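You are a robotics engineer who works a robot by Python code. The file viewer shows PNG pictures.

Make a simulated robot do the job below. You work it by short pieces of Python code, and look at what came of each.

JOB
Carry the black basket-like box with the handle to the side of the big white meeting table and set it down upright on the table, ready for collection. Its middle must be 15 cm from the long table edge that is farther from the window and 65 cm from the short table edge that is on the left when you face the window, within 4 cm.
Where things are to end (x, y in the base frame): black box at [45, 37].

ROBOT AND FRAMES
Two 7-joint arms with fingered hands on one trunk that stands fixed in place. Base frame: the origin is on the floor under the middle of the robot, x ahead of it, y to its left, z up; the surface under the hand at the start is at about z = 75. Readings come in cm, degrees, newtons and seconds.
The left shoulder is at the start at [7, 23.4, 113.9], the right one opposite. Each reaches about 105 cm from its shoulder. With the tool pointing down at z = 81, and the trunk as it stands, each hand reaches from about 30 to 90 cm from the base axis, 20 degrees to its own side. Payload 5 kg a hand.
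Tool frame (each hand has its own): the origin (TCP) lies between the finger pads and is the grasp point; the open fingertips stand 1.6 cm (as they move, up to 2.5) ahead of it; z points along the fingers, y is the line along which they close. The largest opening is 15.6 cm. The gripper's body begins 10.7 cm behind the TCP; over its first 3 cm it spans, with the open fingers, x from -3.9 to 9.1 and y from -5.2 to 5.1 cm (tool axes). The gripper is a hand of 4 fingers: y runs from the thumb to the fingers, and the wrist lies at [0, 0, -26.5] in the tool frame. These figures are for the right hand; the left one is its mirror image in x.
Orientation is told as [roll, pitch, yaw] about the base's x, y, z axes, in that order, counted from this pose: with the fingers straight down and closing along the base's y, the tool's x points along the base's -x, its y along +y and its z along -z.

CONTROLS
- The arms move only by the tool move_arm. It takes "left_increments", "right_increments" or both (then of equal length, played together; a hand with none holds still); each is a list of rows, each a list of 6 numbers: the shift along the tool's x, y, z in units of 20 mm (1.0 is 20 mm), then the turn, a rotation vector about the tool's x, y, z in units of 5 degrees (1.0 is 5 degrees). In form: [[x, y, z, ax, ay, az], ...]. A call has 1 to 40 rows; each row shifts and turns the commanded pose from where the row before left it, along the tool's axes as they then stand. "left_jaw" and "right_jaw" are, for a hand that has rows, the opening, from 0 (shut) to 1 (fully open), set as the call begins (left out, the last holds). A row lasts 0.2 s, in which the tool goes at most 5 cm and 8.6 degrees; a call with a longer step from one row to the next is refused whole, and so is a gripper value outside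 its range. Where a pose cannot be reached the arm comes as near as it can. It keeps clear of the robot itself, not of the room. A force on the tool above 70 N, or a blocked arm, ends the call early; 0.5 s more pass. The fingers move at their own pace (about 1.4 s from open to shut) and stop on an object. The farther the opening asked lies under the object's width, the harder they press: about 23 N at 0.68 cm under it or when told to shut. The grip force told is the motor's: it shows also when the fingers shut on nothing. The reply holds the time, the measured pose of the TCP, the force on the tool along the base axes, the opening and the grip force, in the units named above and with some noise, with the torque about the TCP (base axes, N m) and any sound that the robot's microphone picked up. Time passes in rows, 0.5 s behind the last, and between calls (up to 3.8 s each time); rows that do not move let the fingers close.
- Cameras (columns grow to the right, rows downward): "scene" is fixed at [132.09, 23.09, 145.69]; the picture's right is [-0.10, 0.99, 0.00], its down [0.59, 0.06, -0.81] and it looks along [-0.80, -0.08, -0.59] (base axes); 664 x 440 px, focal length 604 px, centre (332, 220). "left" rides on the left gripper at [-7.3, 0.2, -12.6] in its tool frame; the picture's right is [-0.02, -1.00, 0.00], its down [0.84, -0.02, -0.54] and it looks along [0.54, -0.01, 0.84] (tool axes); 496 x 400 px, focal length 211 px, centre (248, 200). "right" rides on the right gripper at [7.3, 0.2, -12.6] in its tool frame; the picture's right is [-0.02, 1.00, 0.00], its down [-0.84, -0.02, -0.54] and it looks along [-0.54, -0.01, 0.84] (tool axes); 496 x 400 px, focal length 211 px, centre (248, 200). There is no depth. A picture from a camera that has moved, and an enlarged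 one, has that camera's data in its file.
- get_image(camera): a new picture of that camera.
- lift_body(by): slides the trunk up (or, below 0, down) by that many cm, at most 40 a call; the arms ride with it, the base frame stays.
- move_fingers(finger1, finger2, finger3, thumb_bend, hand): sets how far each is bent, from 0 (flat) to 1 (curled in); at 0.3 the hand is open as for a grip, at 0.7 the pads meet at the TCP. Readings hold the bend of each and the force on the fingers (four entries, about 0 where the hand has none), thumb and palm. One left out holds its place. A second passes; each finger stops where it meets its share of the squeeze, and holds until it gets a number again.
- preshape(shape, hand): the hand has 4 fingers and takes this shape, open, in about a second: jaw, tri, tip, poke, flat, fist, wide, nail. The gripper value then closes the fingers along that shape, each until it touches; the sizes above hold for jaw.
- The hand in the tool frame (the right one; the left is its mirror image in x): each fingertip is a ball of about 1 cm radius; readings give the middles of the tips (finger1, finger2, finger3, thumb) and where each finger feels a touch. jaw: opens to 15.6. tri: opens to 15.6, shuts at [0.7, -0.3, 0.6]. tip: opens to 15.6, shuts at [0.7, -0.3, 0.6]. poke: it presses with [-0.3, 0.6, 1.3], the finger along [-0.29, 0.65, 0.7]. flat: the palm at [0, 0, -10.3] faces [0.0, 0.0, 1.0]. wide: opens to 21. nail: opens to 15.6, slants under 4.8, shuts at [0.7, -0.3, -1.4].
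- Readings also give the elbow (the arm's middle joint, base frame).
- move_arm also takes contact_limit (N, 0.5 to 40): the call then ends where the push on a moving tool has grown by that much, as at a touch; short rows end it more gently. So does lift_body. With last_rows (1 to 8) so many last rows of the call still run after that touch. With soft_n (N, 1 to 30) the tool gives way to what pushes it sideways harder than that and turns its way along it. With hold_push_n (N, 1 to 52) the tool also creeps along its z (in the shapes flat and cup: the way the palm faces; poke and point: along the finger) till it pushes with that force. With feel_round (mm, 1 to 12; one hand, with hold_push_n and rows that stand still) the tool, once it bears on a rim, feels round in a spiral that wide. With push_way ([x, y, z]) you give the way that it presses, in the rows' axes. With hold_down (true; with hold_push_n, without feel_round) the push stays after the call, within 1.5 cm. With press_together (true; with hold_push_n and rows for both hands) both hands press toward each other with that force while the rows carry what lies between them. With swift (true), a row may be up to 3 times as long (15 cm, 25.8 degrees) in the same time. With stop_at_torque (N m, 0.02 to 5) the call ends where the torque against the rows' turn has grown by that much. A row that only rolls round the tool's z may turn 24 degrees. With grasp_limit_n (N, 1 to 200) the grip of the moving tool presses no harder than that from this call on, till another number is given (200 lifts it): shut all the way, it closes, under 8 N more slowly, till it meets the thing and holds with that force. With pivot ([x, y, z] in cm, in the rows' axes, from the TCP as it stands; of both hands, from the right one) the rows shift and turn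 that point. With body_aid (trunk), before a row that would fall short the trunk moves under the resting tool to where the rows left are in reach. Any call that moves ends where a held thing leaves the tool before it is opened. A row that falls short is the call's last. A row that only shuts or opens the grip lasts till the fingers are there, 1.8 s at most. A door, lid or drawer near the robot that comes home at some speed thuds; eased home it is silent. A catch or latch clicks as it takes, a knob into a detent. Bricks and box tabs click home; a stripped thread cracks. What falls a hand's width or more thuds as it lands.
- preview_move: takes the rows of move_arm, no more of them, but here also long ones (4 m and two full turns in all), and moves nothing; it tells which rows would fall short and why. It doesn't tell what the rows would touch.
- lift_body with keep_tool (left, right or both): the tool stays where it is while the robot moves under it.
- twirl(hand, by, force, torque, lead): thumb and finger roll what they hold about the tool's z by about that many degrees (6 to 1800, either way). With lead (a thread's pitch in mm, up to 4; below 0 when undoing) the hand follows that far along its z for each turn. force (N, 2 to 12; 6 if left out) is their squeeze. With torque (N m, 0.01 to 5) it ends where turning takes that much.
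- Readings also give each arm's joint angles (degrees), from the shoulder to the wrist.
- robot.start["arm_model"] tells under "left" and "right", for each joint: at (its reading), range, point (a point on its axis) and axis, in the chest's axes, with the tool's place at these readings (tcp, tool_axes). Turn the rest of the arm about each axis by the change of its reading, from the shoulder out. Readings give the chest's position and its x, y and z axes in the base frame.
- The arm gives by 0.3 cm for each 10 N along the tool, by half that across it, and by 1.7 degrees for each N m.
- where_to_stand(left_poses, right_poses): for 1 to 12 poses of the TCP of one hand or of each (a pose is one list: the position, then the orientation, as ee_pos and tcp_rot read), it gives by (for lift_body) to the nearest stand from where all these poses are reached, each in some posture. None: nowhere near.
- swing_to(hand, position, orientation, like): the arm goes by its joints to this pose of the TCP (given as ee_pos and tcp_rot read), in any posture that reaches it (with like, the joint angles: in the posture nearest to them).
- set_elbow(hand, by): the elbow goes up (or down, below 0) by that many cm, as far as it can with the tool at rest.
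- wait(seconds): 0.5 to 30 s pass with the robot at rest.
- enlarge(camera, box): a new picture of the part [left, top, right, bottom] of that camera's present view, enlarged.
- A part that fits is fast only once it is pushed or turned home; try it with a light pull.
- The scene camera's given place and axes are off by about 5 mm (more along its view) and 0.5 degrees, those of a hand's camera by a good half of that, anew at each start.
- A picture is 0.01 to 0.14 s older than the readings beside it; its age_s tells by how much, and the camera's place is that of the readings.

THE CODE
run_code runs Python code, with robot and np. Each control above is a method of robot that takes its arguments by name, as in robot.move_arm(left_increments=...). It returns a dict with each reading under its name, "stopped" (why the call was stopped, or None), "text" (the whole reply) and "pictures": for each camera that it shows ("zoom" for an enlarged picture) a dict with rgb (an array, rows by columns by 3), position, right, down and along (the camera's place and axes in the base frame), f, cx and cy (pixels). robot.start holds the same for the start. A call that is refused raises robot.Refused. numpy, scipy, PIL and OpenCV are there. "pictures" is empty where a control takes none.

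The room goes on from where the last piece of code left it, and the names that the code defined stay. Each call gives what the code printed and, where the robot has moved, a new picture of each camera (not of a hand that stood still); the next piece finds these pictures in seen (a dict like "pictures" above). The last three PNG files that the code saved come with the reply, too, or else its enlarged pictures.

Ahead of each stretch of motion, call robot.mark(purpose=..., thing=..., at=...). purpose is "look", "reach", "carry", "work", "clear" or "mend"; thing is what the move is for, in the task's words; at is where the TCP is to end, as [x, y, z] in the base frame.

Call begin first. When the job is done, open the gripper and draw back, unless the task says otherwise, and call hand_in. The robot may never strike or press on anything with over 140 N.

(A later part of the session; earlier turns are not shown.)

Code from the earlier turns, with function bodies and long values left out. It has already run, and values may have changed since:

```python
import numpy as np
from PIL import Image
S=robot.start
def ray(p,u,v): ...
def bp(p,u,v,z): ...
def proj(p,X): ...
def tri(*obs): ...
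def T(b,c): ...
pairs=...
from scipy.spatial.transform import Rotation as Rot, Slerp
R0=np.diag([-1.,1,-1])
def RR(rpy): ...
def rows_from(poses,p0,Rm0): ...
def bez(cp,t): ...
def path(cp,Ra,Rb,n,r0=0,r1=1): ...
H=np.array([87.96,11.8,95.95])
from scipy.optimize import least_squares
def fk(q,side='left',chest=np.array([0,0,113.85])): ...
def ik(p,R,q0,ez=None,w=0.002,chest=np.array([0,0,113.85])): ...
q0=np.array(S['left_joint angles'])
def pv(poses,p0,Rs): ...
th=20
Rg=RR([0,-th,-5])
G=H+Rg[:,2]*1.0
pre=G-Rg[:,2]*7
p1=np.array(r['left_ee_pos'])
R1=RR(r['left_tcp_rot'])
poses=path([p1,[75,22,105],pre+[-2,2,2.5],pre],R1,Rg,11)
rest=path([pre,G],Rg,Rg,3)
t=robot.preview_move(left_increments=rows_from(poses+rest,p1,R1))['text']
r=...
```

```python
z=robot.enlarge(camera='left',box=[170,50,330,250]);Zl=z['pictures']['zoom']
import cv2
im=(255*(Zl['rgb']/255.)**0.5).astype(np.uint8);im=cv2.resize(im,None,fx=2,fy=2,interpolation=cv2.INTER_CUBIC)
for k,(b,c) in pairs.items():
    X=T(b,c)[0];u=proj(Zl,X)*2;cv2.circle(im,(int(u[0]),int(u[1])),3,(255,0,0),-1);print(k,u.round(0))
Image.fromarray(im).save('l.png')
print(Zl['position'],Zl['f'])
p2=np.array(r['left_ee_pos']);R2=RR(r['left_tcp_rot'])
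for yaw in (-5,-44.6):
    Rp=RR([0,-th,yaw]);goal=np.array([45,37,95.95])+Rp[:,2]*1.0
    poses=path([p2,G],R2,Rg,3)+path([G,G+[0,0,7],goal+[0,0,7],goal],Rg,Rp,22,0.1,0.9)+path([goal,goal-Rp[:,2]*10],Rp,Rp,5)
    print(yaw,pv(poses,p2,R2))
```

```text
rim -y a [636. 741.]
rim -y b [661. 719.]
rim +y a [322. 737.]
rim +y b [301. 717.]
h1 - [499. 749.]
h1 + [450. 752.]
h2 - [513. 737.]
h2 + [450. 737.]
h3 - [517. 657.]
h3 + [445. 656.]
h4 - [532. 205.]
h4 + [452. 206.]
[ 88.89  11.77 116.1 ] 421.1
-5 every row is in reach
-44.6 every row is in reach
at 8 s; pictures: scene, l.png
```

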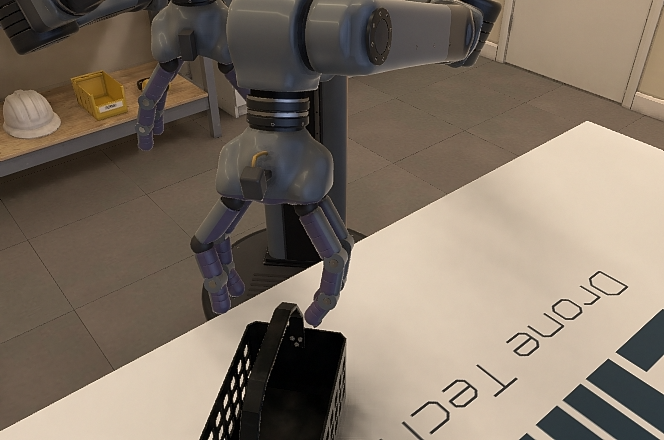

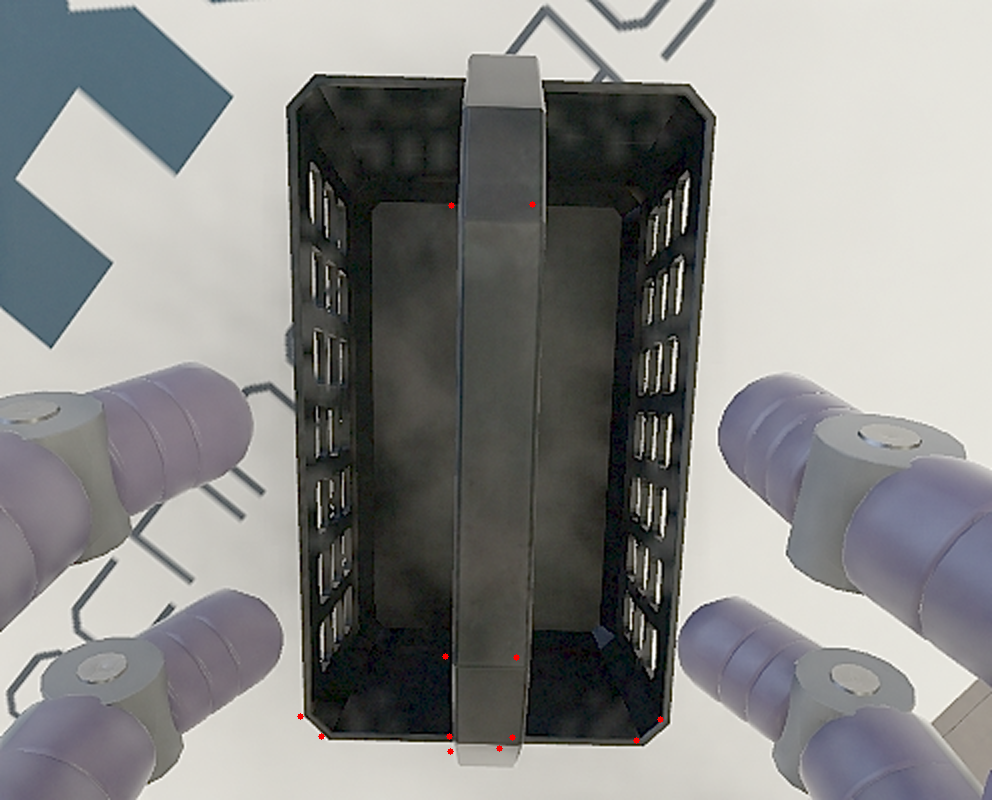

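```python
Lp={'h3 -':(527,666),'h3 +':(457,664),'h4 -':(543,223),'h4 +':(463,221),'rim -y a':(644,745),'rim -y b':(670,722),'rim +y a':(328,738),'rim +y b':(305,713)}
X={}
for k,l in Lp.items():
    b,c=pairs[k]
    X[k]=tri((Zb,b[0]/2,b[1]/2),(Zc,c[0]/2,c[1]/2),(Zl,l[0]/2,l[1]/2))
    print(k,X[k],'two hand cams',tri((Zc,c[0]/2,c[1]/2),(Zl,l[0]/2,l[1]/2)),'left only',bp(Zl,l[0]/2,l[1]/2,96.1 if k[0]=='h' else 87.2).round(2))
rim=np.array([bp(Zl,u/2,v/2,87.2) for u,v in [(644,745),(670,722),(328,738),(305,713),(287,106),(316,75),(691,85),(716,118)]]);print('rim centre',rim.mean(0).round(2),rim.round(1))
def tool_pt(uv,x):
    o,d=ray(Zl,uv[0]/2,uv[1]/2);o=R2.T@(o-p2);d=R2.T@d;return (o+d*(x-o[0])/d[0]).round(2)
print('joint discs',tool_pt((28,408),-3.3),tool_pt((890,437),-3.3),tool_pt((100,667),1.1),tool_pt((857,677),1.1))
print('tips',tool_pt((192,422),-2.2),tool_pt((778,432),-2.2),tool_pt((235,637),2.2),tool_pt((727,643),2.2))
```

```text
h3 - (array([82.62, 11.26, 96.21]), [np.float64(0.13), np.float64(0.12), np.float64(0.17)]) two hand cams (array([82.53, 11.22, 96.37]), [np.float64(0.1), np.float64(0.1)]) left only [82.48 11.12 96.1 ]
h3 + (array([82.77, 13.02, 96.21]), [np.float64(0.15), np.float64(0.09), np.float64(0.19)]) two hand cams (array([82.69, 12.93, 96.37]), [np.float64(0.09), np.float64(0.09)]) left only [82.64 12.85 96.1 ]
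h4 - (array([92.84, 10.36, 96.14]), [np.float64(0.16), np.float64(0.15), np.float64(0.21)]) two hand cams (array([92.6 , 10.29, 96.46]), [np.float64(0.03), np.float64(0.03)]) left only [92.68 10.24 96.1 ]
h4 + (array([92.97, 12.12, 96.11]), [np.float64(0.14), np.float64(0.14), np.float64(0.19)]) two hand cams (array([92.75, 12.05, 96.39]), [np.float64(0.06), np.float64(0.06)]) left only [92.83 12.   96.1 ]
rim -y a (array([76.49,  6.91, 87.38]), [np.float64(0.2), np.float64(0.04), np.float64(0.19)]) two hand cams (array([76.45,  6.82, 87.54]), [np.float64(0.06), np.float64(0.06)]) left only [76.32  6.7  87.2 ]
rim -y b (array([77.27,  5.97, 87.32]), [np.float64(0.14), np.float64(0.08), np.float64(0.21)]) two hand cams (array([77.23,  5.91, 87.46]), [np.float64(0.12), np.float64(0.12)]) left only [77.16  5.74 87.2 ]
rim +y a (array([77.42, 18.36, 87.35]), [np.float64(0.12), np.float64(0.04), np.float64(0.14)]) two hand cams (array([77.41, 18.26, 87.44]), [np.float64(0.07), np.float64(0.07)]) left only [77.34 18.25 87.2 ]
rim +y b (array([78.21, 19.14, 87.02]), [np.float64(0.15), np.float64(0.01), np.float64(0.13)]) two hand cams (array([78.25, 19.1 , 86.96]), [np.float64(0.06), np.float64(0.06)]) left only [78.36 18.98 87.2 ]
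rim centre [87.69 11.52 87.2 ] [[76.3  6.7 87.2]
 [77.2  5.7 87.2]
 [77.3 18.2 87.2]
 [78.4 19.  87.2]
 [98.2 17.3 87.2]
 [99.  16.3 87.2]
 [98.   4.8 87.2]
 [97.1  4.  87.2]]
joint discs [-3.3   6.09 -1.95] [-3.3  -5.12 -2.27] [ 1.1   6.22 -1.76] [ 1.1  -6.08 -1.65]
tips [-2.2   4.86  0.49] [-2.2  -4.74  0.64] [2.2  4.81 0.66] [ 2.2  -4.72  0.78]
at 8 s; pictures: none, as the robot has not moved
```

```python
H=np.array([87.7,11.58,96.0]);th=15
Rg=RR([0,-th,-5]);G=H+Rg[:,2]*0.35
Rp=RR([0,-th,-44.6]);goal=np.array([45,37,96.0])+Rp[:,2]*0.35
down=path([p2,G],R2,Rg,5)
t=pv(down+path([G,G+[0,0,7],goal+[0,0,7],goal],Rg,Rp,22,0.1,0.9),p2,R2);print(t)
def brief(r):
    print({k:r[k] for k in r if k in('stopped','time') or (k.startswith('left_') )}); 
    print([l for l in r['text'].split('\n') if not l.startswith(('left_','right_','chest axes'))])
if 'short' not in t:
    robot.mark(purpose='reach',thing='handle of the black box',at=[float(x) for x in G.round(1)])
    r=robot.move_arm(left_increments=rows_from(down,p2,R2),left_jaw=0.3);brief(r)
    if not r['stopped'] and np.linalg.norm(np.array(r['left_ee_pos'])-G)<0.6:
        r=robot.move_arm(left_increments=[[0]*6]*3,left_jaw=0.0);brief(r)
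```

```text
every row is in reach
{'stopped': None, 'time': 9.5, 'left_ee_pos': [87.75, 11.53, 95.93], 'left_tcp_rot': [-0.2, -15.4, -5.3], 'left_contact_force': [0.6, -0.4, 0.1], 'left_wrist_torque': [0.02, -0.03, 0.0], 'left_opening': 4.53, 'left_gripper_force': 0.1, 'left_shape': 'jaw', 'left_bend': [0.58, 0.58, 0.58, 0.58], 'left_finger forces': [0.1, 0.1, 0.0, 0.0, 0.1, 0.0], 'left_fingertips': [[-2.2, 3.2, 0.72], [2.16, 3.21, 0.61], [2.19, -3.17, 0.69], [-2.16, -3.35, 0.65]], 'left_joint angles': [90.0, 12.7, -69.2, 31.5, -110.8, 85.6, -78.3], 'left_elbow': [41.81, 27.92, 115.26]}
['time: 9.5', "left joints allow a turn about the tool's z of: [90.0, -250.0]", 'trunk travel left (down, up): [-52.5, 41.5]', 'chest position: [-0.02, -0.09, 113.77]']
{'stopped': None, 'time': 12.1, 'left_ee_pos': [87.74, 11.51, 95.88], 'left_tcp_rot': [-0.1, -15.7, -5.3], 'left_contact_force': [-0.1, -0.1, -0.3], 'left_mean force': [0.12, 0.03, 0.07], 'left_wrist_torque': [0.0, -0.19, -0.01], 'left_opening': 1.11, 'left_gripper_force': 23.3, 'left_shape': 'jaw', 'left_bend': [0.67, 0.72, 0.71, 0.66], 'left_finger forces': [22.5, 0.0, 0.0, 0.1, 22.5, 0.1], 'left_fingertips': [[-2.23, 1.52, 0.56], [2.17, 0.53, 0.39], [2.21, -0.58, 0.5], [-2.25, -1.69, 0.49]], 'left_touch': [[-2.27, 0.89, 0.58], None, None, [-2.16, -1.01, 0.42]], 'left_joint angles': [89.8, 13.2, -69.3, 32.6, -110.9, 85.4, -77.8], 'left_elbow': [41.76, 28.49, 114.83]}
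['time: 12.1', "left joints allow a turn about the tool's z of: [90.0, -250.0]", 'trunk travel left (down, up): [-52.5, 41.5]', 'chest position: [-0.01, -0.08, 113.76]']
at 12 s; pictures: scene, left
```

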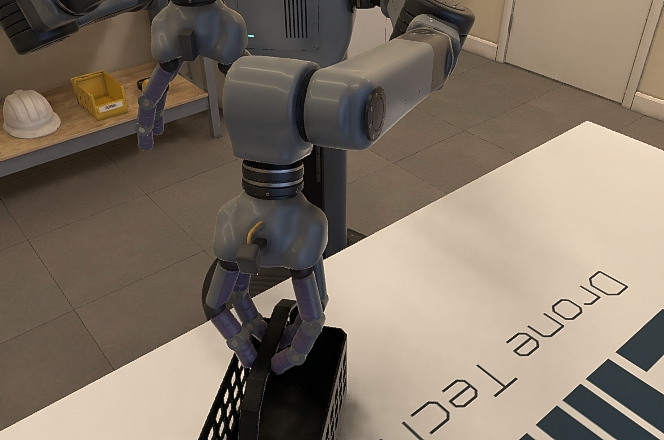

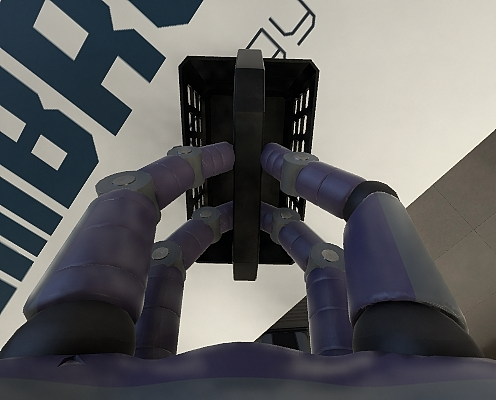

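```python
z=robot.enlarge(camera='left',box=[170,100,330,260]);Zg=z['pictures']['zoom']
z=robot.enlarge(camera='scene',box=[205,290,345,400]);Zs=z['pictures']['zoom']
def sv(Z,n,g=0.55):
    im=(255*(Z['rgb']/255.)**g).astype(np.uint8);Image.fromarray(cv2.resize(im,None,fx=2,fy=2,interpolation=cv2.INTER_CUBIC)).save(n)
sv(Zg,'g.png');sv(Zs,'s.png')
```

```text
at 12 s; pictures: g.png, s.png
```

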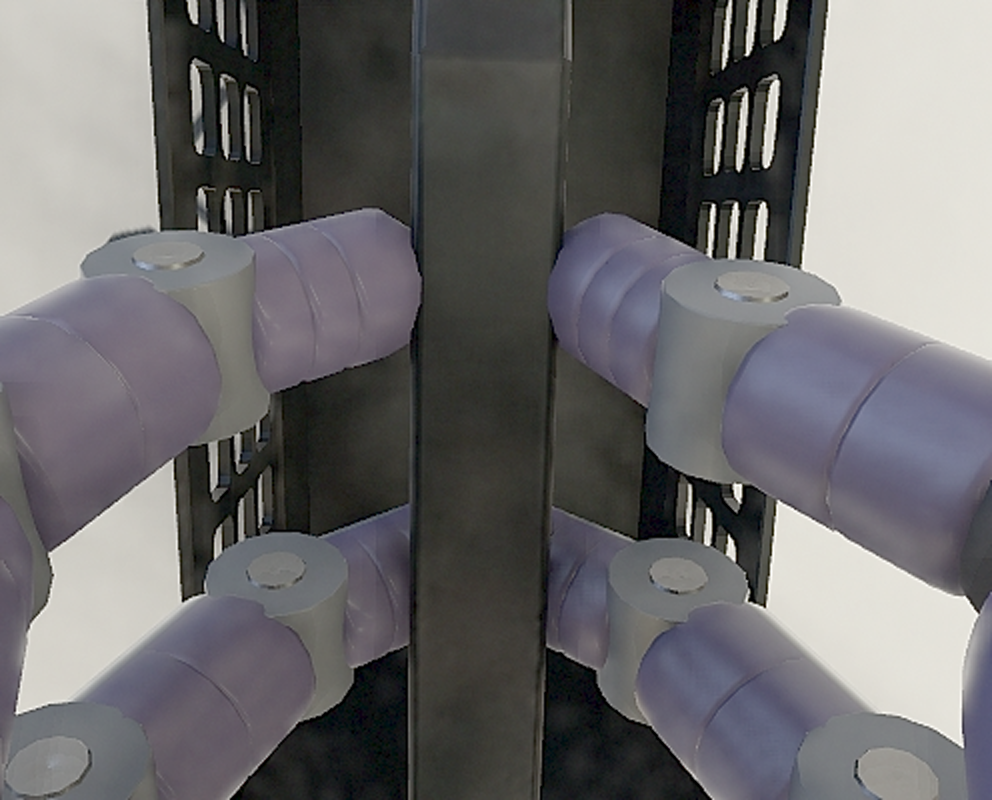

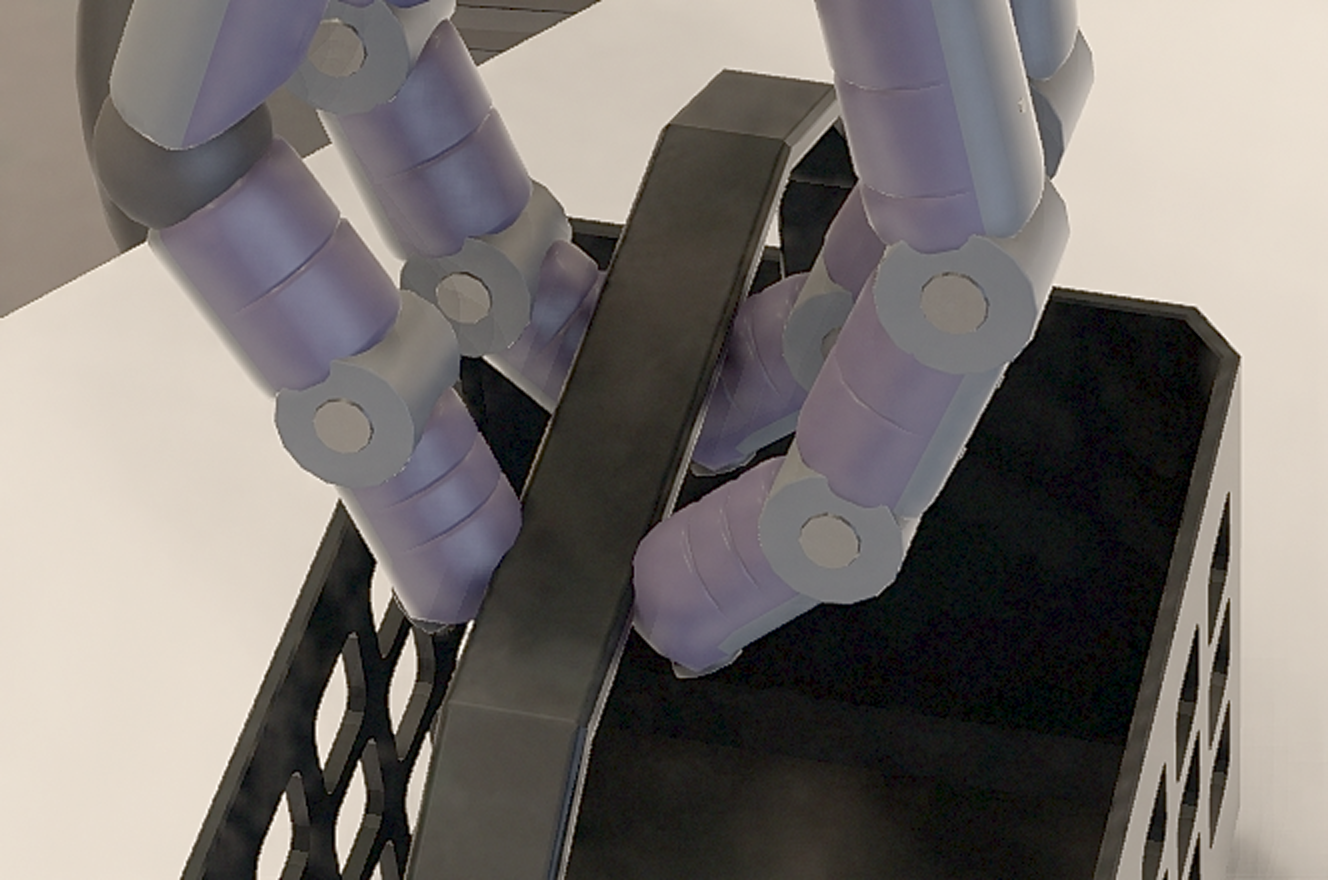

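```python
robot.mark(purpose='carry',thing='black box',at=[float(x) for x in goal.round(1)])
p3=np.array(r['left_ee_pos']);R3=RR(r['left_tcp_rot']);Gm=p3.copy();Rgm=R3.copy()
up=p3+[-1.5,0.8,5]
r=robot.move_arm(left_increments=rows_from(path([p3,p3+[0,0,3],up],R3,R3,6),p3,R3));brief(r)
```

```text
{'stopped': None, 'time': 13.6, 'left_ee_pos': [86.42, 12.36, 100.98], 'left_tcp_rot': [-0.2, -15.5, -5.2], 'left_contact_force': [0.3, 0.7, -3.1], 'left_wrist_torque': [-0.02, -0.04, 0.01], 'left_opening': 1.11, 'left_gripper_force': 22.7, 'left_shape': 'jaw', 'left_bend': [0.67, 0.72, 0.71, 0.66], 'left_finger forces': [22.1, 0.1, 0.0, 0.0, 21.9, 0.1], 'left_fingertips': [[-2.23, 1.52, 0.56], [2.17, 0.53, 0.39], [2.21, -0.62, 0.39], [-2.25, -1.69, 0.49]], 'left_touch': [[-2.23, 0.87, 0.61], None, None, [-2.23, -1.02, 0.6]], 'left_joint angles': [92.8, 16.0, -68.9, 37.0, -109.7, 90.1, -76.4], 'left_elbow': [41.57, 30.29, 116.69]}
['time: 13.6', "left joints allow a turn about the tool's z of: [90.0, -250.0]", 'trunk travel left (down, up): [-52.5, 41.5]', 'chest position: [-0.0, -0.06, 113.77]']
at 14 s; pictures: scene, left
```

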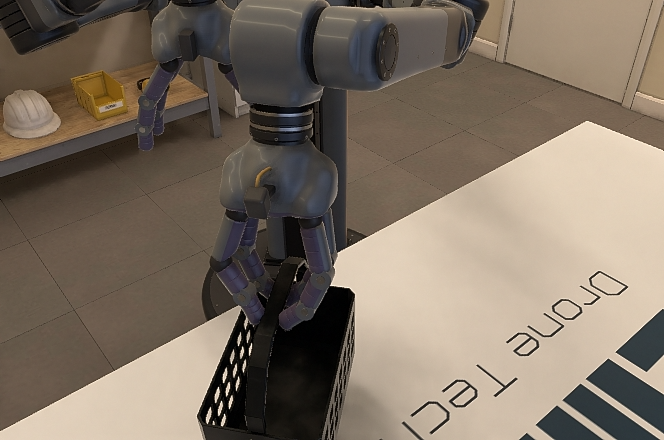

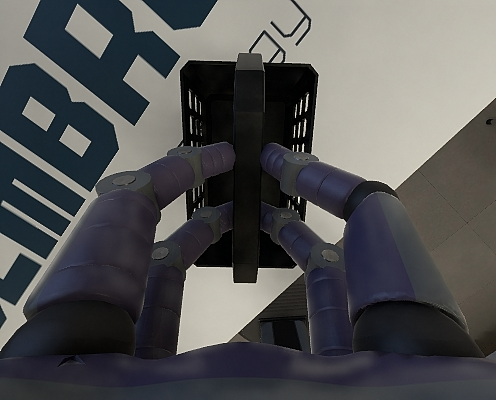

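```python
p4=np.array(r['left_ee_pos']);R4=RR(r['left_tcp_rot'])
Rp=RR([0,-15.3,-44.6]);goal=np.array([45.0,37.0,95.85]);above=goal+[0,0,1.5]
carry=path([p4,p4+[-12,7,1.5],above+[1,-0.6,6],above],R4,Rp,20,0.0,0.9)
t=pv(carry+path([above,goal],Rp,Rp,2)+path([goal,goal+[0,0,12]],Rp,Rp,5),p4,R4);print(t)
if 'short' not in t:
    r=robot.move_arm(left_increments=rows_from(carry,p4,R4));brief(r)
    p5=np.array(r['left_ee_pos']);R5=RR(r['left_tcp_rot'])
    if not r['stopped'] and r['left_finger forces'][0]>10 and np.linalg.norm(p5-above)<1:
        r=robot.move_arm(left_increments=rows_from(path([p5,goal+[0,0,-0.1]],R5,R5,4),p5,R5)+[[0]*6]*2,contact_limit=5);brief(r)
```

```text
every row is in reach
{'stopped': 'stopped in row 9 (left hand): the held thing left the tool; the commanded pose is now the measured one', 'time': 15.7, 'left_ee_pos': [74.77, 18.96, 101.21], 'left_tcp_rot': [0.5, -15.8, -17.4], 'left_contact_force': [0.6, -0.7, -3.0], 'left_wrist_torque': [0.04, -0.01, 0.03], 'left_opening': 0.01, 'left_gripper_force': 1.1, 'left_shape': 'jaw', 'left_bend': [0.71, 0.7, 0.69, 0.7], 'left_finger forces': [0.0, 1.7, 1.0, 0.0, 0.0, 0.0], 'left_fingertips': [[-2.21, 0.78, 0.65], [2.27, 1.03, 0.67], [2.18, -0.93, 0.68], [-2.27, -1.0, 0.66]], 'left_touch': [None, [1.99, 1.08, -0.39], [2.03, -0.89, -0.32], None], 'left_joint angles': [86.3, 42.6, -66.0, 75.7, -102.5, 94.5, -77.3], 'left_elbow': [35.01, 45.13, 113.22]}
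['time: 15.7', "left joints allow a turn about the tool's z of: [90.0, -250.0]", 'trunk travel left (down, up): [-52.4, 41.6]', 'chest position: [0.34, -0.31, 113.86]', 'stopped in row 9 (left hand): the held thing left the tool; the commanded pose is now the measured one']
at 16 s; pictures: scene, left
```

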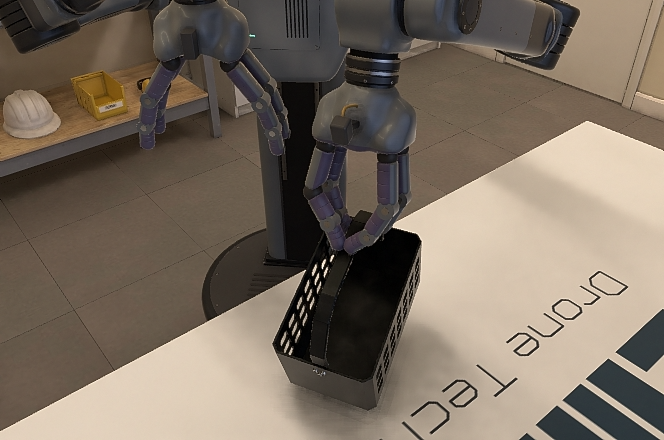

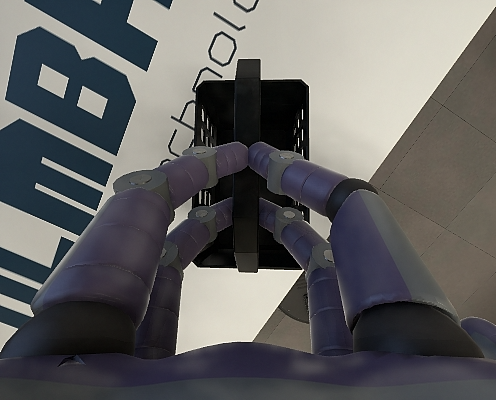

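```python
z=robot.enlarge(camera='left',box=[160,40,340,290]);Zg=z['pictures']['zoom']
z=robot.enlarge(camera='scene',box=[250,190,450,420]);Zs=z['pictures']['zoom']
z=robot.enlarge(camera='right',box=[250,60,496,300]);Zr=z['pictures']['zoom']
sv(Zg,'g.png');sv(Zs,'s.png');sv(Zr,'r.png')
```

```text
at 16 s; pictures: g.png, s.png, r.png
```

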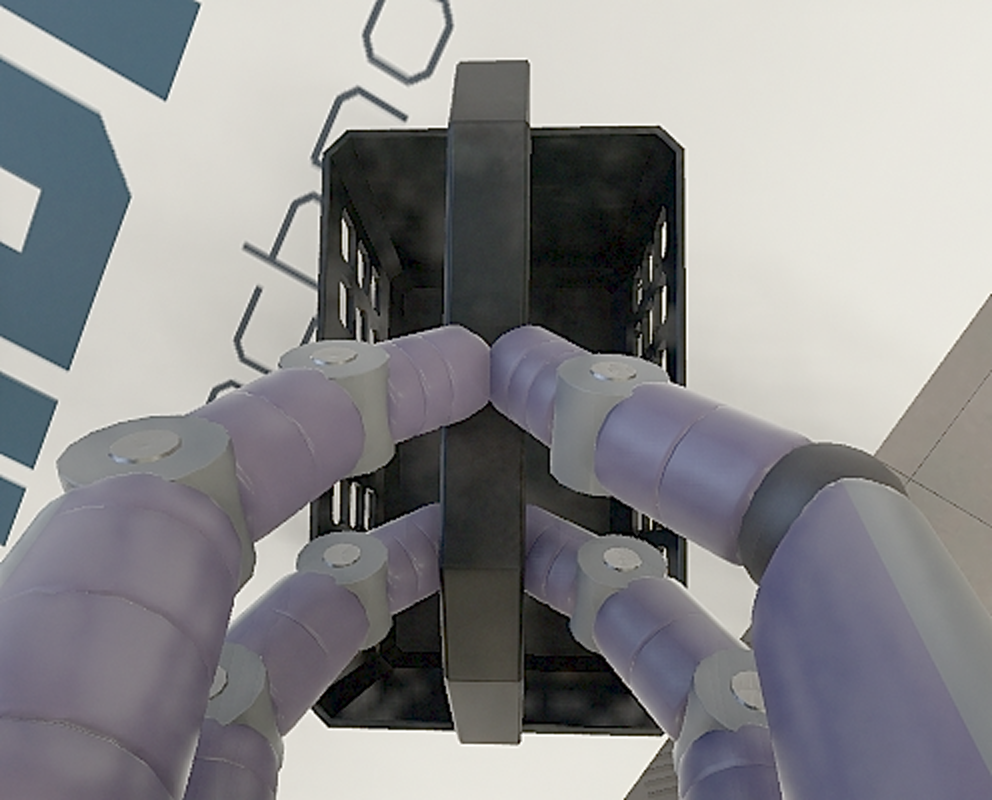

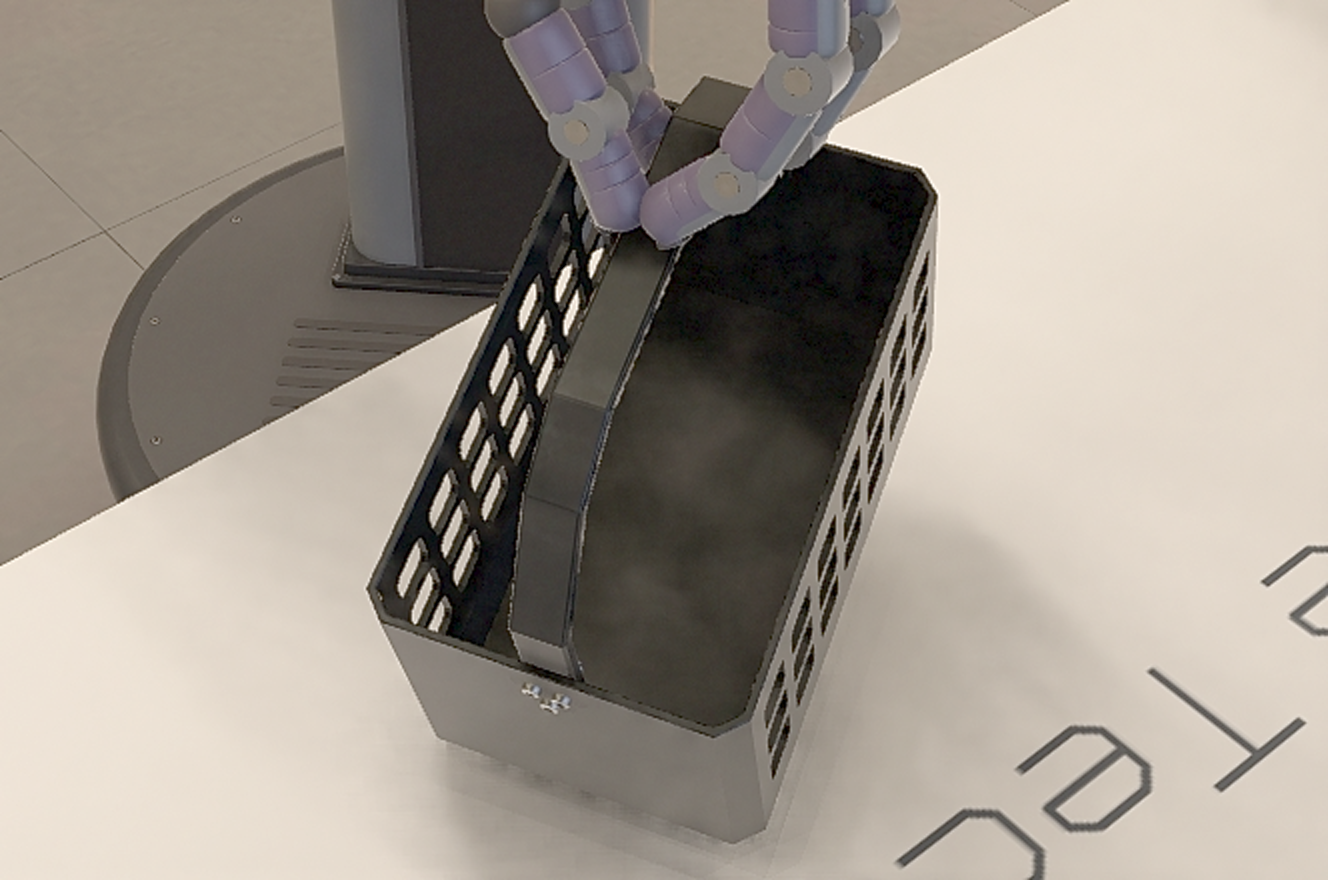

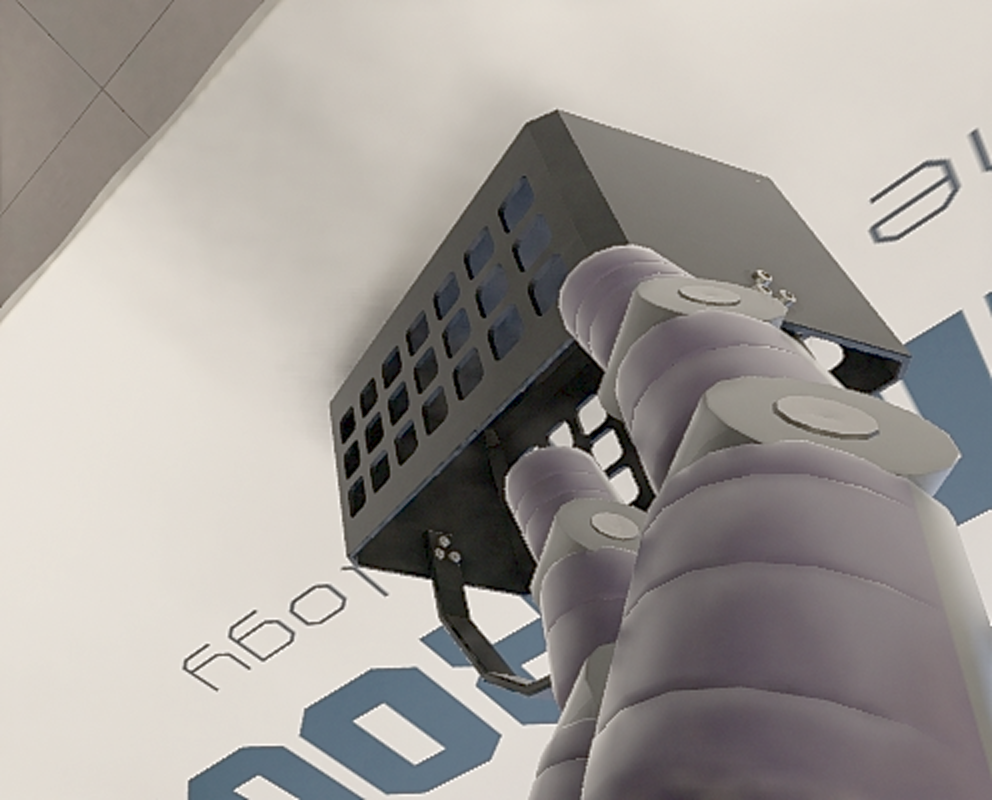

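```python
a,b,c,d_,hz=10.9,5.78,9.96,6.67,12.25
def fit(obs,x0):
    def f(x):
        R=Rot.from_euler('xyz',x[3:],degrees=True).as_matrix()
        return np.concatenate([(proj(Z,x[:3]+R@np.array(m))-np.array(uv)/2)*np.linalg.norm(Z['position']-x[:3])/Z['f'] for Z,uv,m in obs])
    s=least_squares(f,x0);return s.x,np.abs(s.fun).max()
obs=[(Zs,(368,590),(c,-d_,hz)),(Zs,(380,619),(a,-b,hz)),(Zs,(716,737),(a,b,hz)),(Zs,(750,722),(c,d_,hz)),(Zs,(937,195),(-c,d_,hz)),(Zs,(920,168),(-a,b,hz)),
(Zs,(438,738),(a,-b,0)),(Zs,(733,843),(a,b,0)),(Zs,(765,828),(c,d_,0)),(Zs,(553,394),(5.12,-.88,21.2)),(Zs,(607,407),(5.12,.88,21.2)),(Zs,(677,117),(-5.12,-.88,21.2)),
(Zg,(346,130),(a,b,hz)),(Zg,(324,153),(c,d_,hz)),(Zg,(660,126),(a,-b,hz)),(Zg,(684,150),(c,-d_,hz)),(Zg,(328,726),(-a,b,hz)),
(Zr,(557,110),(-a,-b,0)),(Zr,(527,123),(-c,-d_,0)),(Zr,(768,178),(-a,b,0)),(Zr,(331,403),(c,-d_,0)),(Zr,(348,556),(c,-d_,hz))]
x,e=fit(obs,np.array([73,19,79,0,10,-17.]));print(x.round(2),e)
Rb=Rot.from_euler('xyz',x[3:],degrees=True).as_matrix()
for m in [(a,b,0),(a,-b,0),(-a,b,0),(-a,-b,0)]: print(m,(x[:3]+Rb@np.array(m)).round(2))
p6=np.array(r['left_ee_pos']);R6=RR(r['left_tcp_rot'])
for tp in r['left_fingertips']+[t for t in r['left_touch'] if t]: print('in basket frame',(Rb.T@(p6+R6@np.array(tp)-x[:3])).round(2))
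```

```text
[ 69.65  20.08  80.55  -2.82  21.94 -17.16] 0.4246113046513203
(10.9, 5.78, 0) [80.91 22.64 76.21]
(10.9, -5.78, 0) [77.71 11.54 76.74]
(-10.9, 5.78, 0) [61.59 28.61 84.35]
(-10.9, -5.78, 0) [58.39 17.51 84.88]
in basket frame [-0.73  0.14 22.  ]
in basket frame [-4.26  0.54 19.26]
in basket frame [-4.18 -1.42 19.19]
in basket frame [-0.68 -1.64 21.92]
in basket frame [-4.69  0.53 20.27]
in basket frame [-4.68 -1.43 20.08]
at 16 s; pictures: none, as the robot has not moved
```

```python
obsL=[o for o in obs if o[0] is Zg]+[(Zg,(442,568),(-5.12,.9,21.2)),(Zg,(524,570),(-5.12,-.9,21.2)),(Zg,(446,681),(-7.9,.9,19.5)),(Zg,(524,682),(-7.9,-.9,19.5)),(Zg,(452,122),(5.12,.9,21.2)),(Zg,(529,121),(5.12,-.9,21.2)),(Zg,(458,62),(7.9,.9,19.5)),(Zg,(528,61),(7.9,-.9,19.5))]
pc=np.array(Zg['position']);print('cam',pc,'from last reading',(p6+R6@np.array([-7.3,0.2,-12.6])).round(2))
now=robot.get_image(camera='left');print({k:v for k,v in now.items() if k in('left_ee_pos','left_tcp_rot','left_touch','left_contact_force','left_finger forces','time')})
for ob in (obsL,obs+obsL[5:]):
    xx,e=fit(ob,x);Rb=Rot.from_euler('xyz',xx[3:],degrees=True).as_matrix();print(xx.round(2),round(e,2))
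    print(' nose',[(xx[:3]+Rb@np.array(m)).round(2) for m in [(a,b,0),(a,-b,0)]],' hook',(Rb.T@(p6+R6@np.array([2.22,0.05,0.67])-xx[:3])).round(2))
```

```text
cam [ 77.86  18.51 115.63] from last reading [ 78.23  17.97 115.32]
{}
[ 69.81  19.92  80.14  -2.74  20.53 -16.92] 0.12
 nose [array([81.17, 22.5 , 76.06]), array([77.99, 11.4 , 76.58])]  hook [-4.08 -0.35 19.64]
[ 69.69  20.15  80.37  -2.31  21.28 -17.1 ] 0.43
 nose [array([81.01, 22.71, 76.19]), array([77.78, 11.62, 76.63])]  hook [-4.08 -0.36 19.44]
at 16 s; pictures: none, as the robot has not moved
```

```python
def camR(p): return np.c_[p['right'],p['down'],p['along']]
Rtc=R2.T@camR(Zl);tc=R2.T@(np.array(Zl['position'])-p2)
R6=camR(Zg)@Rtc.T;p6=np.array(Zg['position'])-R6@tc
print(tc.round(2),p6.round(2),Rot.from_matrix(R6@R0).as_euler('xyz',degrees=True).round(1))
xx,e=fit(obsL,x);Rb=Rot.from_euler('xyz',xx[3:],degrees=True).as_matrix()
kt=np.array([2.22,0.05,0.67]);Kb=Rb.T@(p6+R6@kt-xx[:3]);print('hook in basket',Kb.round(2))
def mend_path(p6,R6):
    Kb=Rb.T@(p6+R6@kt-xx[:3]);Eb=np.array([a,0,0]);E=xx[:3]+Rb@Eb;yaw=xx[5]
    Rv=RR([0,0,yaw]);sl=Slerp([0,1],Rot.from_matrix([R6,Rv]))
    Ks=[]
    for u in np.linspace(0,1,12): Ks.append(E+[0,0,(75-E[2])*u]+Rot.from_euler('xyz',[xx[3]*(1-u),xx[4],yaw],degrees=True).as_matrix()@(Kb-Eb))
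    E2=np.r_[E[:2],75]
    for u in np.linspace(0,1,40)[1:]: Ks.append(E2+Rot.from_euler('xyz',[0,xx[4]*(1-u),yaw],degrees=True).as_matrix()@(Kb-Eb))
    Rz=Rot.from_euler('z',yaw,degrees=True).as_matrix();C=E2-Rz@Eb
    Ks=np.array(Ks);s=np.r_[0,np.cumsum(np.linalg.norm(np.diff(Ks,axis=0),axis=1))];s/=s[-1]
    out=[];n=12
    for i in range(1,n+1):
        u=0.5-0.5*np.cos(np.pi*i/n);K=np.array([np.interp(u,s,Ks[:,j]) for j in range(3)]);R=sl(u).as_matrix();out.append((K-R@kt,R))
    G2=np.r_[C[:2],95.0];q=out[-1][0]
    out+=path([q,np.r_[q[:2],94.9],G2],Rv,Rv,4)
    return out,C,G2,Rv
mp,C,G2,Rv=mend_path(p6,R6)
for q,R in mp: print(q.round(2))
print('centre',C.round(2))
Rp=RR([0,0,-44.6]);goal=np.array([45,37,95.0])
print(pv(mp+path([G2,G2+[0,0,8],goal+[0,0,8],goal],Rv,Rp,18,0.1,0.9)+path([goal,goal+[0,0,10]],Rp,Rp,4),p6,R6))
```

```text
[ -7.32   0.19 -12.55] [ 74.44  19.46 101.54] [  0.3 -16.1 -17.4]
hook in basket [-4.61  0.02 19.8 ]
[ 74.42  19.35 101.38]
[ 74.35  19.05 100.93]
[ 74.23  18.56 100.2 ]
[73.31 18.82 99.76]
[72.2  19.15 99.23]
[71.04 19.51 98.58]
[69.91 19.86 97.87]
[68.89 20.17 97.15]
[68.03 20.43 96.48]
[67.39 20.63 95.94]
[66.99 20.75 95.59]
[66.86 20.79 95.47]
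[67.07 20.73 95.19]
[67.92 20.48 95.  ]
[68.79 20.23 94.99]
[69.15 20.12 95.  ]
centre [69.15 20.12 75.  ]
every row is in reach
at 16 s; pictures: scene
```

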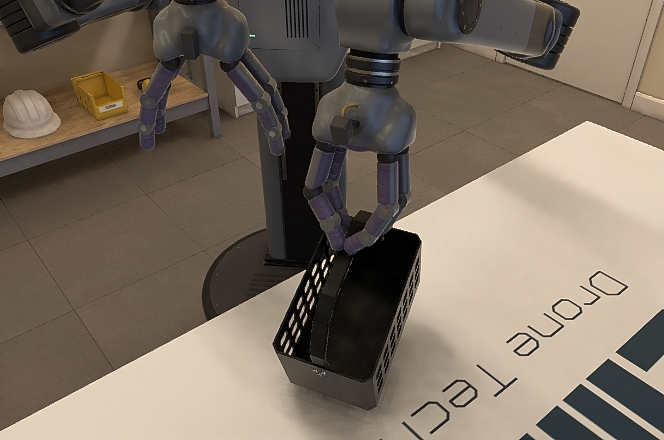

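```python
robot.mark(purpose='mend',thing='black box: stand it down and grip its handle anew',at=[float(v) for v in G2.round(1)])
r=robot.move_fingers(finger1=0.55,thumb_bend=0.55,hand='left');brief(r)
p7=np.array(r['left_ee_pos']);R7=RR(r['left_tcp_rot'])
ff=r['left_finger forces']
if ff[1]+ff[2]>1.0 and not r['stopped']:
    mp,C,G2,Rv=mend_path(p7,R7)
    r=robot.move_arm(left_increments=rows_from(mp,p7,R7));brief(r)
```

```text
{'stopped': None, 'time': 17.3, 'left_ee_pos': [74.66, 19.32, 101.59], 'left_tcp_rot': [0.4, -16.0, -17.4], 'left_contact_force': [0.5, -0.3, -3.3], 'left_mean force': [-0.1, -0.08, -2.46], 'left_wrist_torque': [-0.02, -0.08, -0.01], 'left_opening': 5.43, 'left_gripper_force': 0.0, 'left_shape': 'fingers', 'left_bend': [0.59, 0.71, 0.72, 0.55], 'left_finger forces': [0.0, 0.0, 0.0, 0.0, 0.1, 0.1], 'left_fingertips': [[-2.2, 3.07, 0.61], [2.21, 0.6, 0.49], [2.24, -0.62, 0.51], [-2.16, -3.96, 0.58]], 'left_joint angles': [86.4, 42.5, -66.0, 75.5, -102.5, 94.5, -77.2], 'left_elbow': [34.83, 44.83, 113.45]}
['time: 17.3', 'trunk travel left (down, up): [-52.4, 41.6]', 'chest position: [0.1, 0.02, 113.8]']
at 18 s; pictures: scene, left
```

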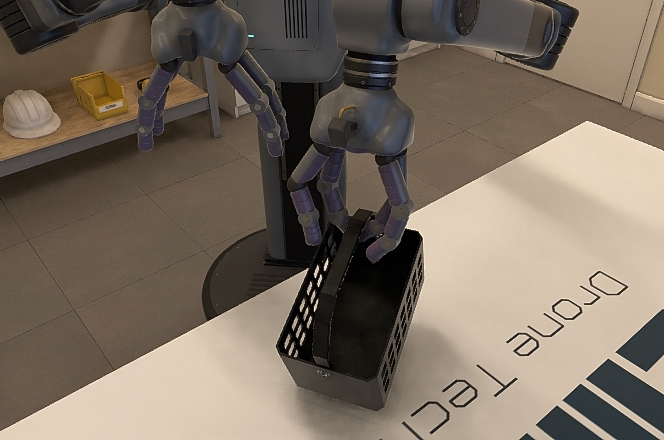

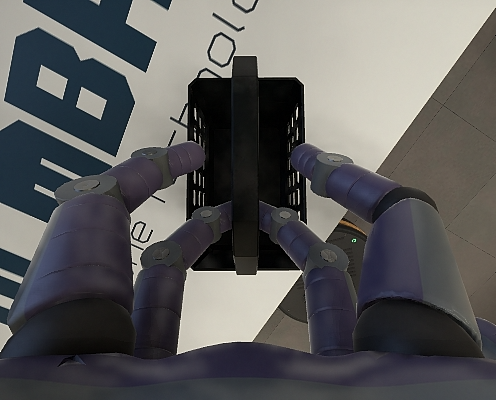

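```python
z=robot.enlarge(camera='left',box=[160,40,340,290]);Zg=z['pictures']['zoom']
z=robot.enlarge(camera='scene',box=[250,190,450,420]);Zs=z['pictures']['zoom']
sv(Zg,'g.png');sv(Zs,'s.png')
R7=camR(Zg)@Rtc.T;p7=np.array(Zg['position'])-R7@tc;print(p7.round(2))
```

```text
[ 74.47  19.27 101.45]
at 21 s; pictures: g.png, s.png
```

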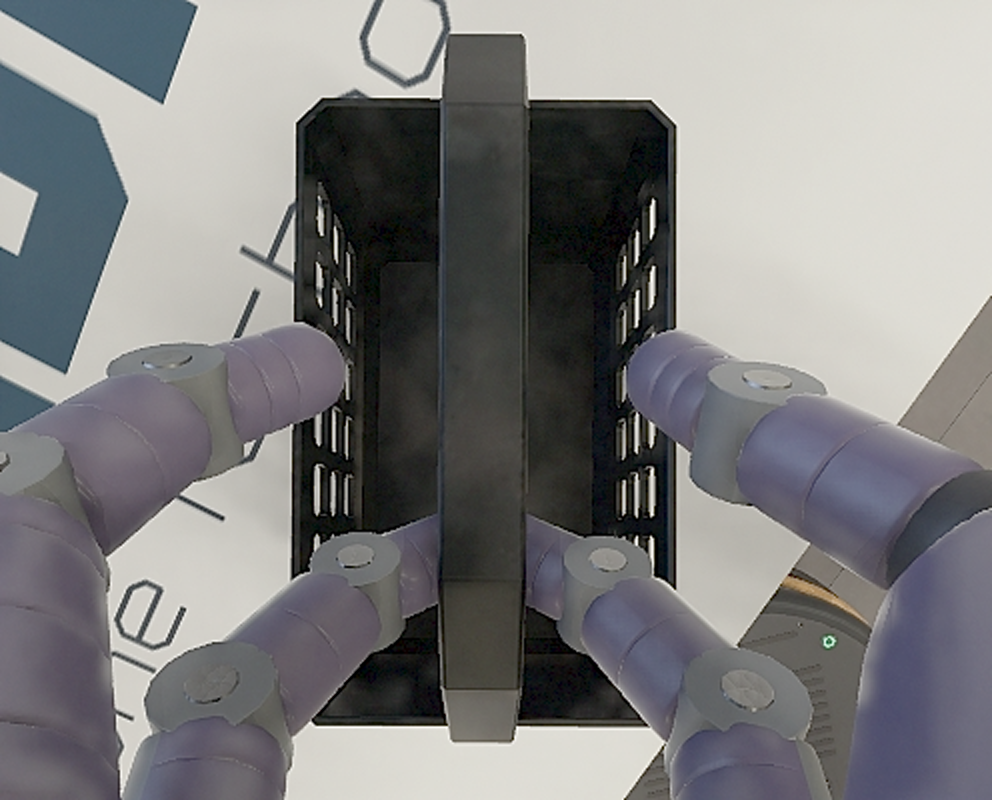

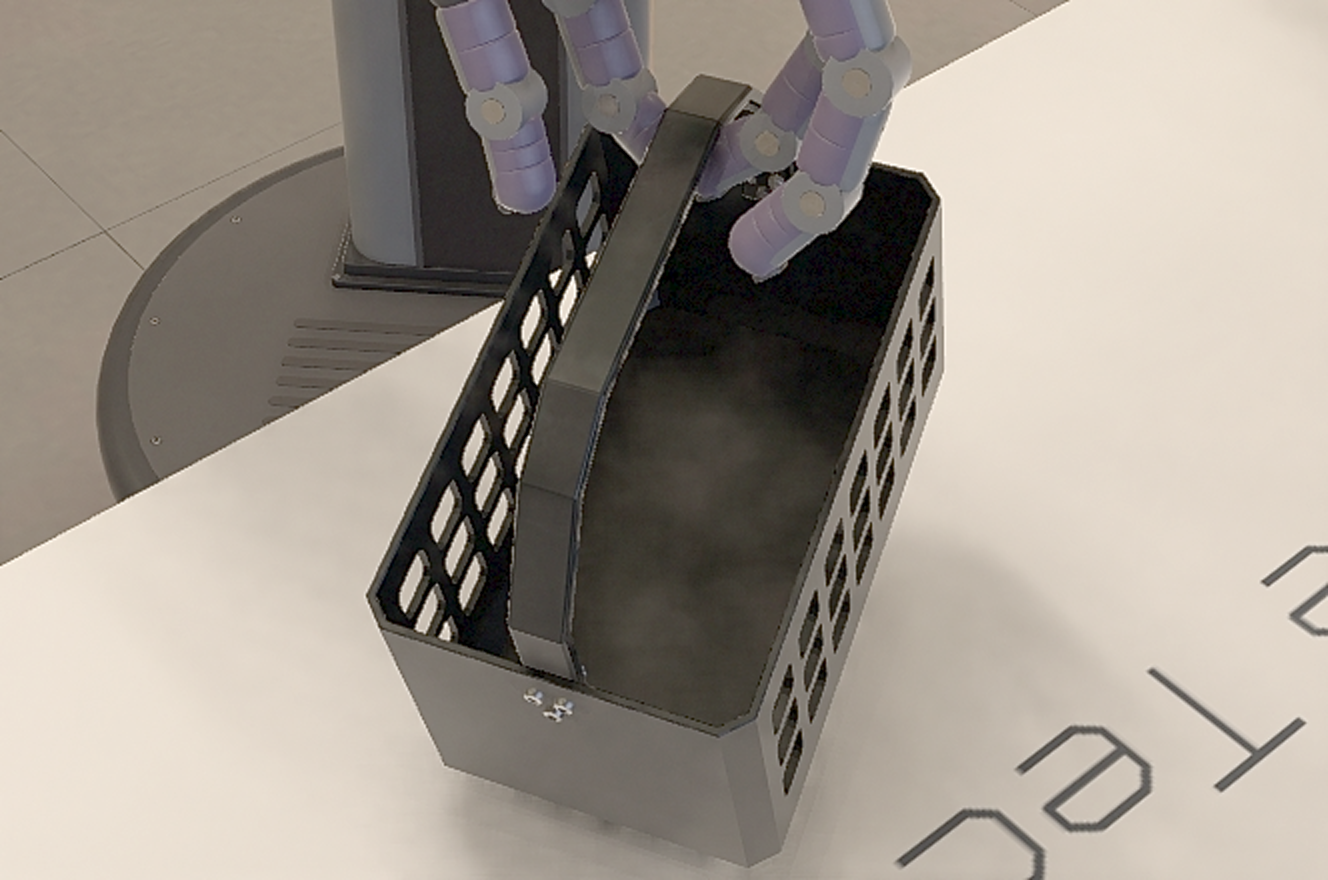

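```python
obsL=[(Zg,(324,99),(a,b,hz)),(Zg,(297,123),(c,d_,hz)),(Zg,(651,100),(a,-b,hz)),(Zg,(677,125),(c,-d_,hz)),(Zg,(315,724),(-a,b,hz)),
(Zg,(440,580),(-5.12,.9,21.2)),(Zg,(522,581),(-5.12,-.9,21.2)),(Zg,(443,688),(-7.9,.9,19.5)),(Zg,(519,689),(-7.9,-.9,19.5)),(Zg,(444,103),(5.12,.9,21.2)),(Zg,(526,104),(5.12,-.9,21.2)),(Zg,(449,34),(7.9,.9,19.5)),(Zg,(524,35),(7.9,-.9,19.5))]
xx,e=fit(obsL,xx);Rb=Rot.from_euler('xyz',xx[3:],degrees=True).as_matrix()
print(xx.round(2),round(e,2),'nose',[(xx[:3]+Rb@np.array(m)).round(2) for m in [(a,b,0),(a,-b,0)]],'hook',(Rb.T@(p7+R7@kt-xx[:3])).round(2))
mp,C,G2,Rv=mend_path(p7,R7);print([q.round(1).tolist() for q,R in mp],C)
t=pv(mp,p7,R7);print(t)
if e<0.3 and 10<xx[4]<23 and 'short' not in t:
    robot.mark(purpose='mend',thing='black box: stand it down and grip its handle anew',at=[float(v) for v in G2.round(1)])
    r=robot.move_arm(left_increments=rows_from(mp,p7,R7));brief(r)
```

```text
[ 71.03  20.4   80.41  -0.16  17.87 -16.42] 0.11 nose [array([82.61, 23.01, 77.05]), array([79.35, 11.92, 77.08])] hook [-4.48 -0.07 19.34]
[[74.5, 19.3, 101.3], [74.5, 19.3, 100.8], [74.5, 19.2, 99.9], [74.2, 19.3, 99.1], [73.2, 19.6, 98.6], [72.1, 19.9, 98.0], [71.1, 20.2, 97.3], [70.2, 20.5, 96.6], [69.4, 20.7, 96.0], [68.8, 20.9, 95.5], [68.4, 21.0, 95.1], [68.3, 21.1, 95.0], [68.6, 21.0, 95.0], [69.4, 20.8, 95.0], [70.2, 20.6, 95.0], [70.5, 20.5, 95.0]] [70.52345556 20.54363963 75.        ]
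every row is in reach
{'stopped': None, 'time': 24.3, 'left_ee_pos': [70.58, 20.62, 95.0], 'left_tcp_rot': [-0.2, -0.3, -16.4], 'left_contact_force': [0.0, 0.0, -0.9], 'left_wrist_torque': [-0.01, -0.05, -0.01], 'left_opening': 6.27, 'left_gripper_force': 0.2, 'left_shape': 'fingers', 'left_bend': [0.55, 0.71, 0.72, 0.55], 'left_finger forces': [0.0, 0.1, 0.0, 0.0, 0.0, 0.1], 'left_fingertips': [[-2.23, 3.91, 0.6], [2.21, 0.6, 0.49], [2.24, -0.62, 0.51], [-2.16, -3.96, 0.58]], 'left_joint angles': [84.2, 39.6, -69.8, 70.2, -99.9, 103.6, -77.9], 'left_elbow': [35.92, 43.21, 111.79]}
['time: 24.3', "left joints allow a turn about the tool's z of: [90.0, -250.0]", 'trunk travel left (down, up): [-52.4, 41.6]', 'chest position: [0.08, 0.02, 113.81]']
at 24 s; pictures: scene, left
```

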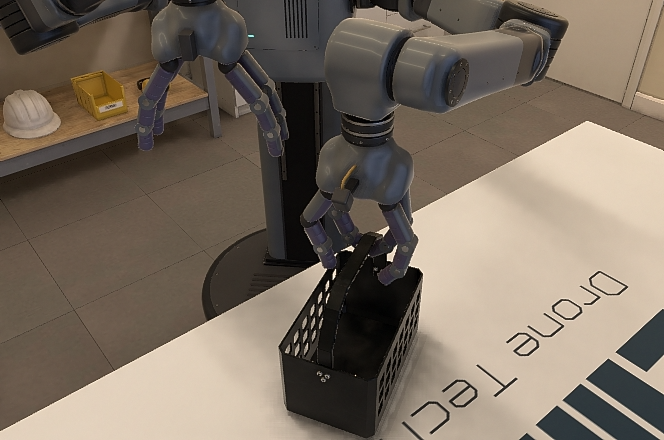

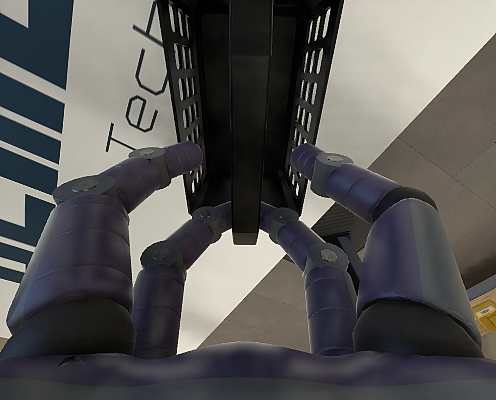

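```python
z=robot.enlarge(camera='left',box=[130,0,370,260]);Zg=z['pictures']['zoom']
z=robot.enlarge(camera='scene',box=[250,210,450,440]);Zs=z['pictures']['zoom']
sv(Zg,'g.png',0.45);sv(Zs,'s.png')
R8=camR(Zg)@Rtc.T;p8=np.array(Zg['position'])-R8@tc;print(p8.round(2))
```

```text
[70.47 20.45 94.92]
at 24 s; pictures: g.png, s.png
```

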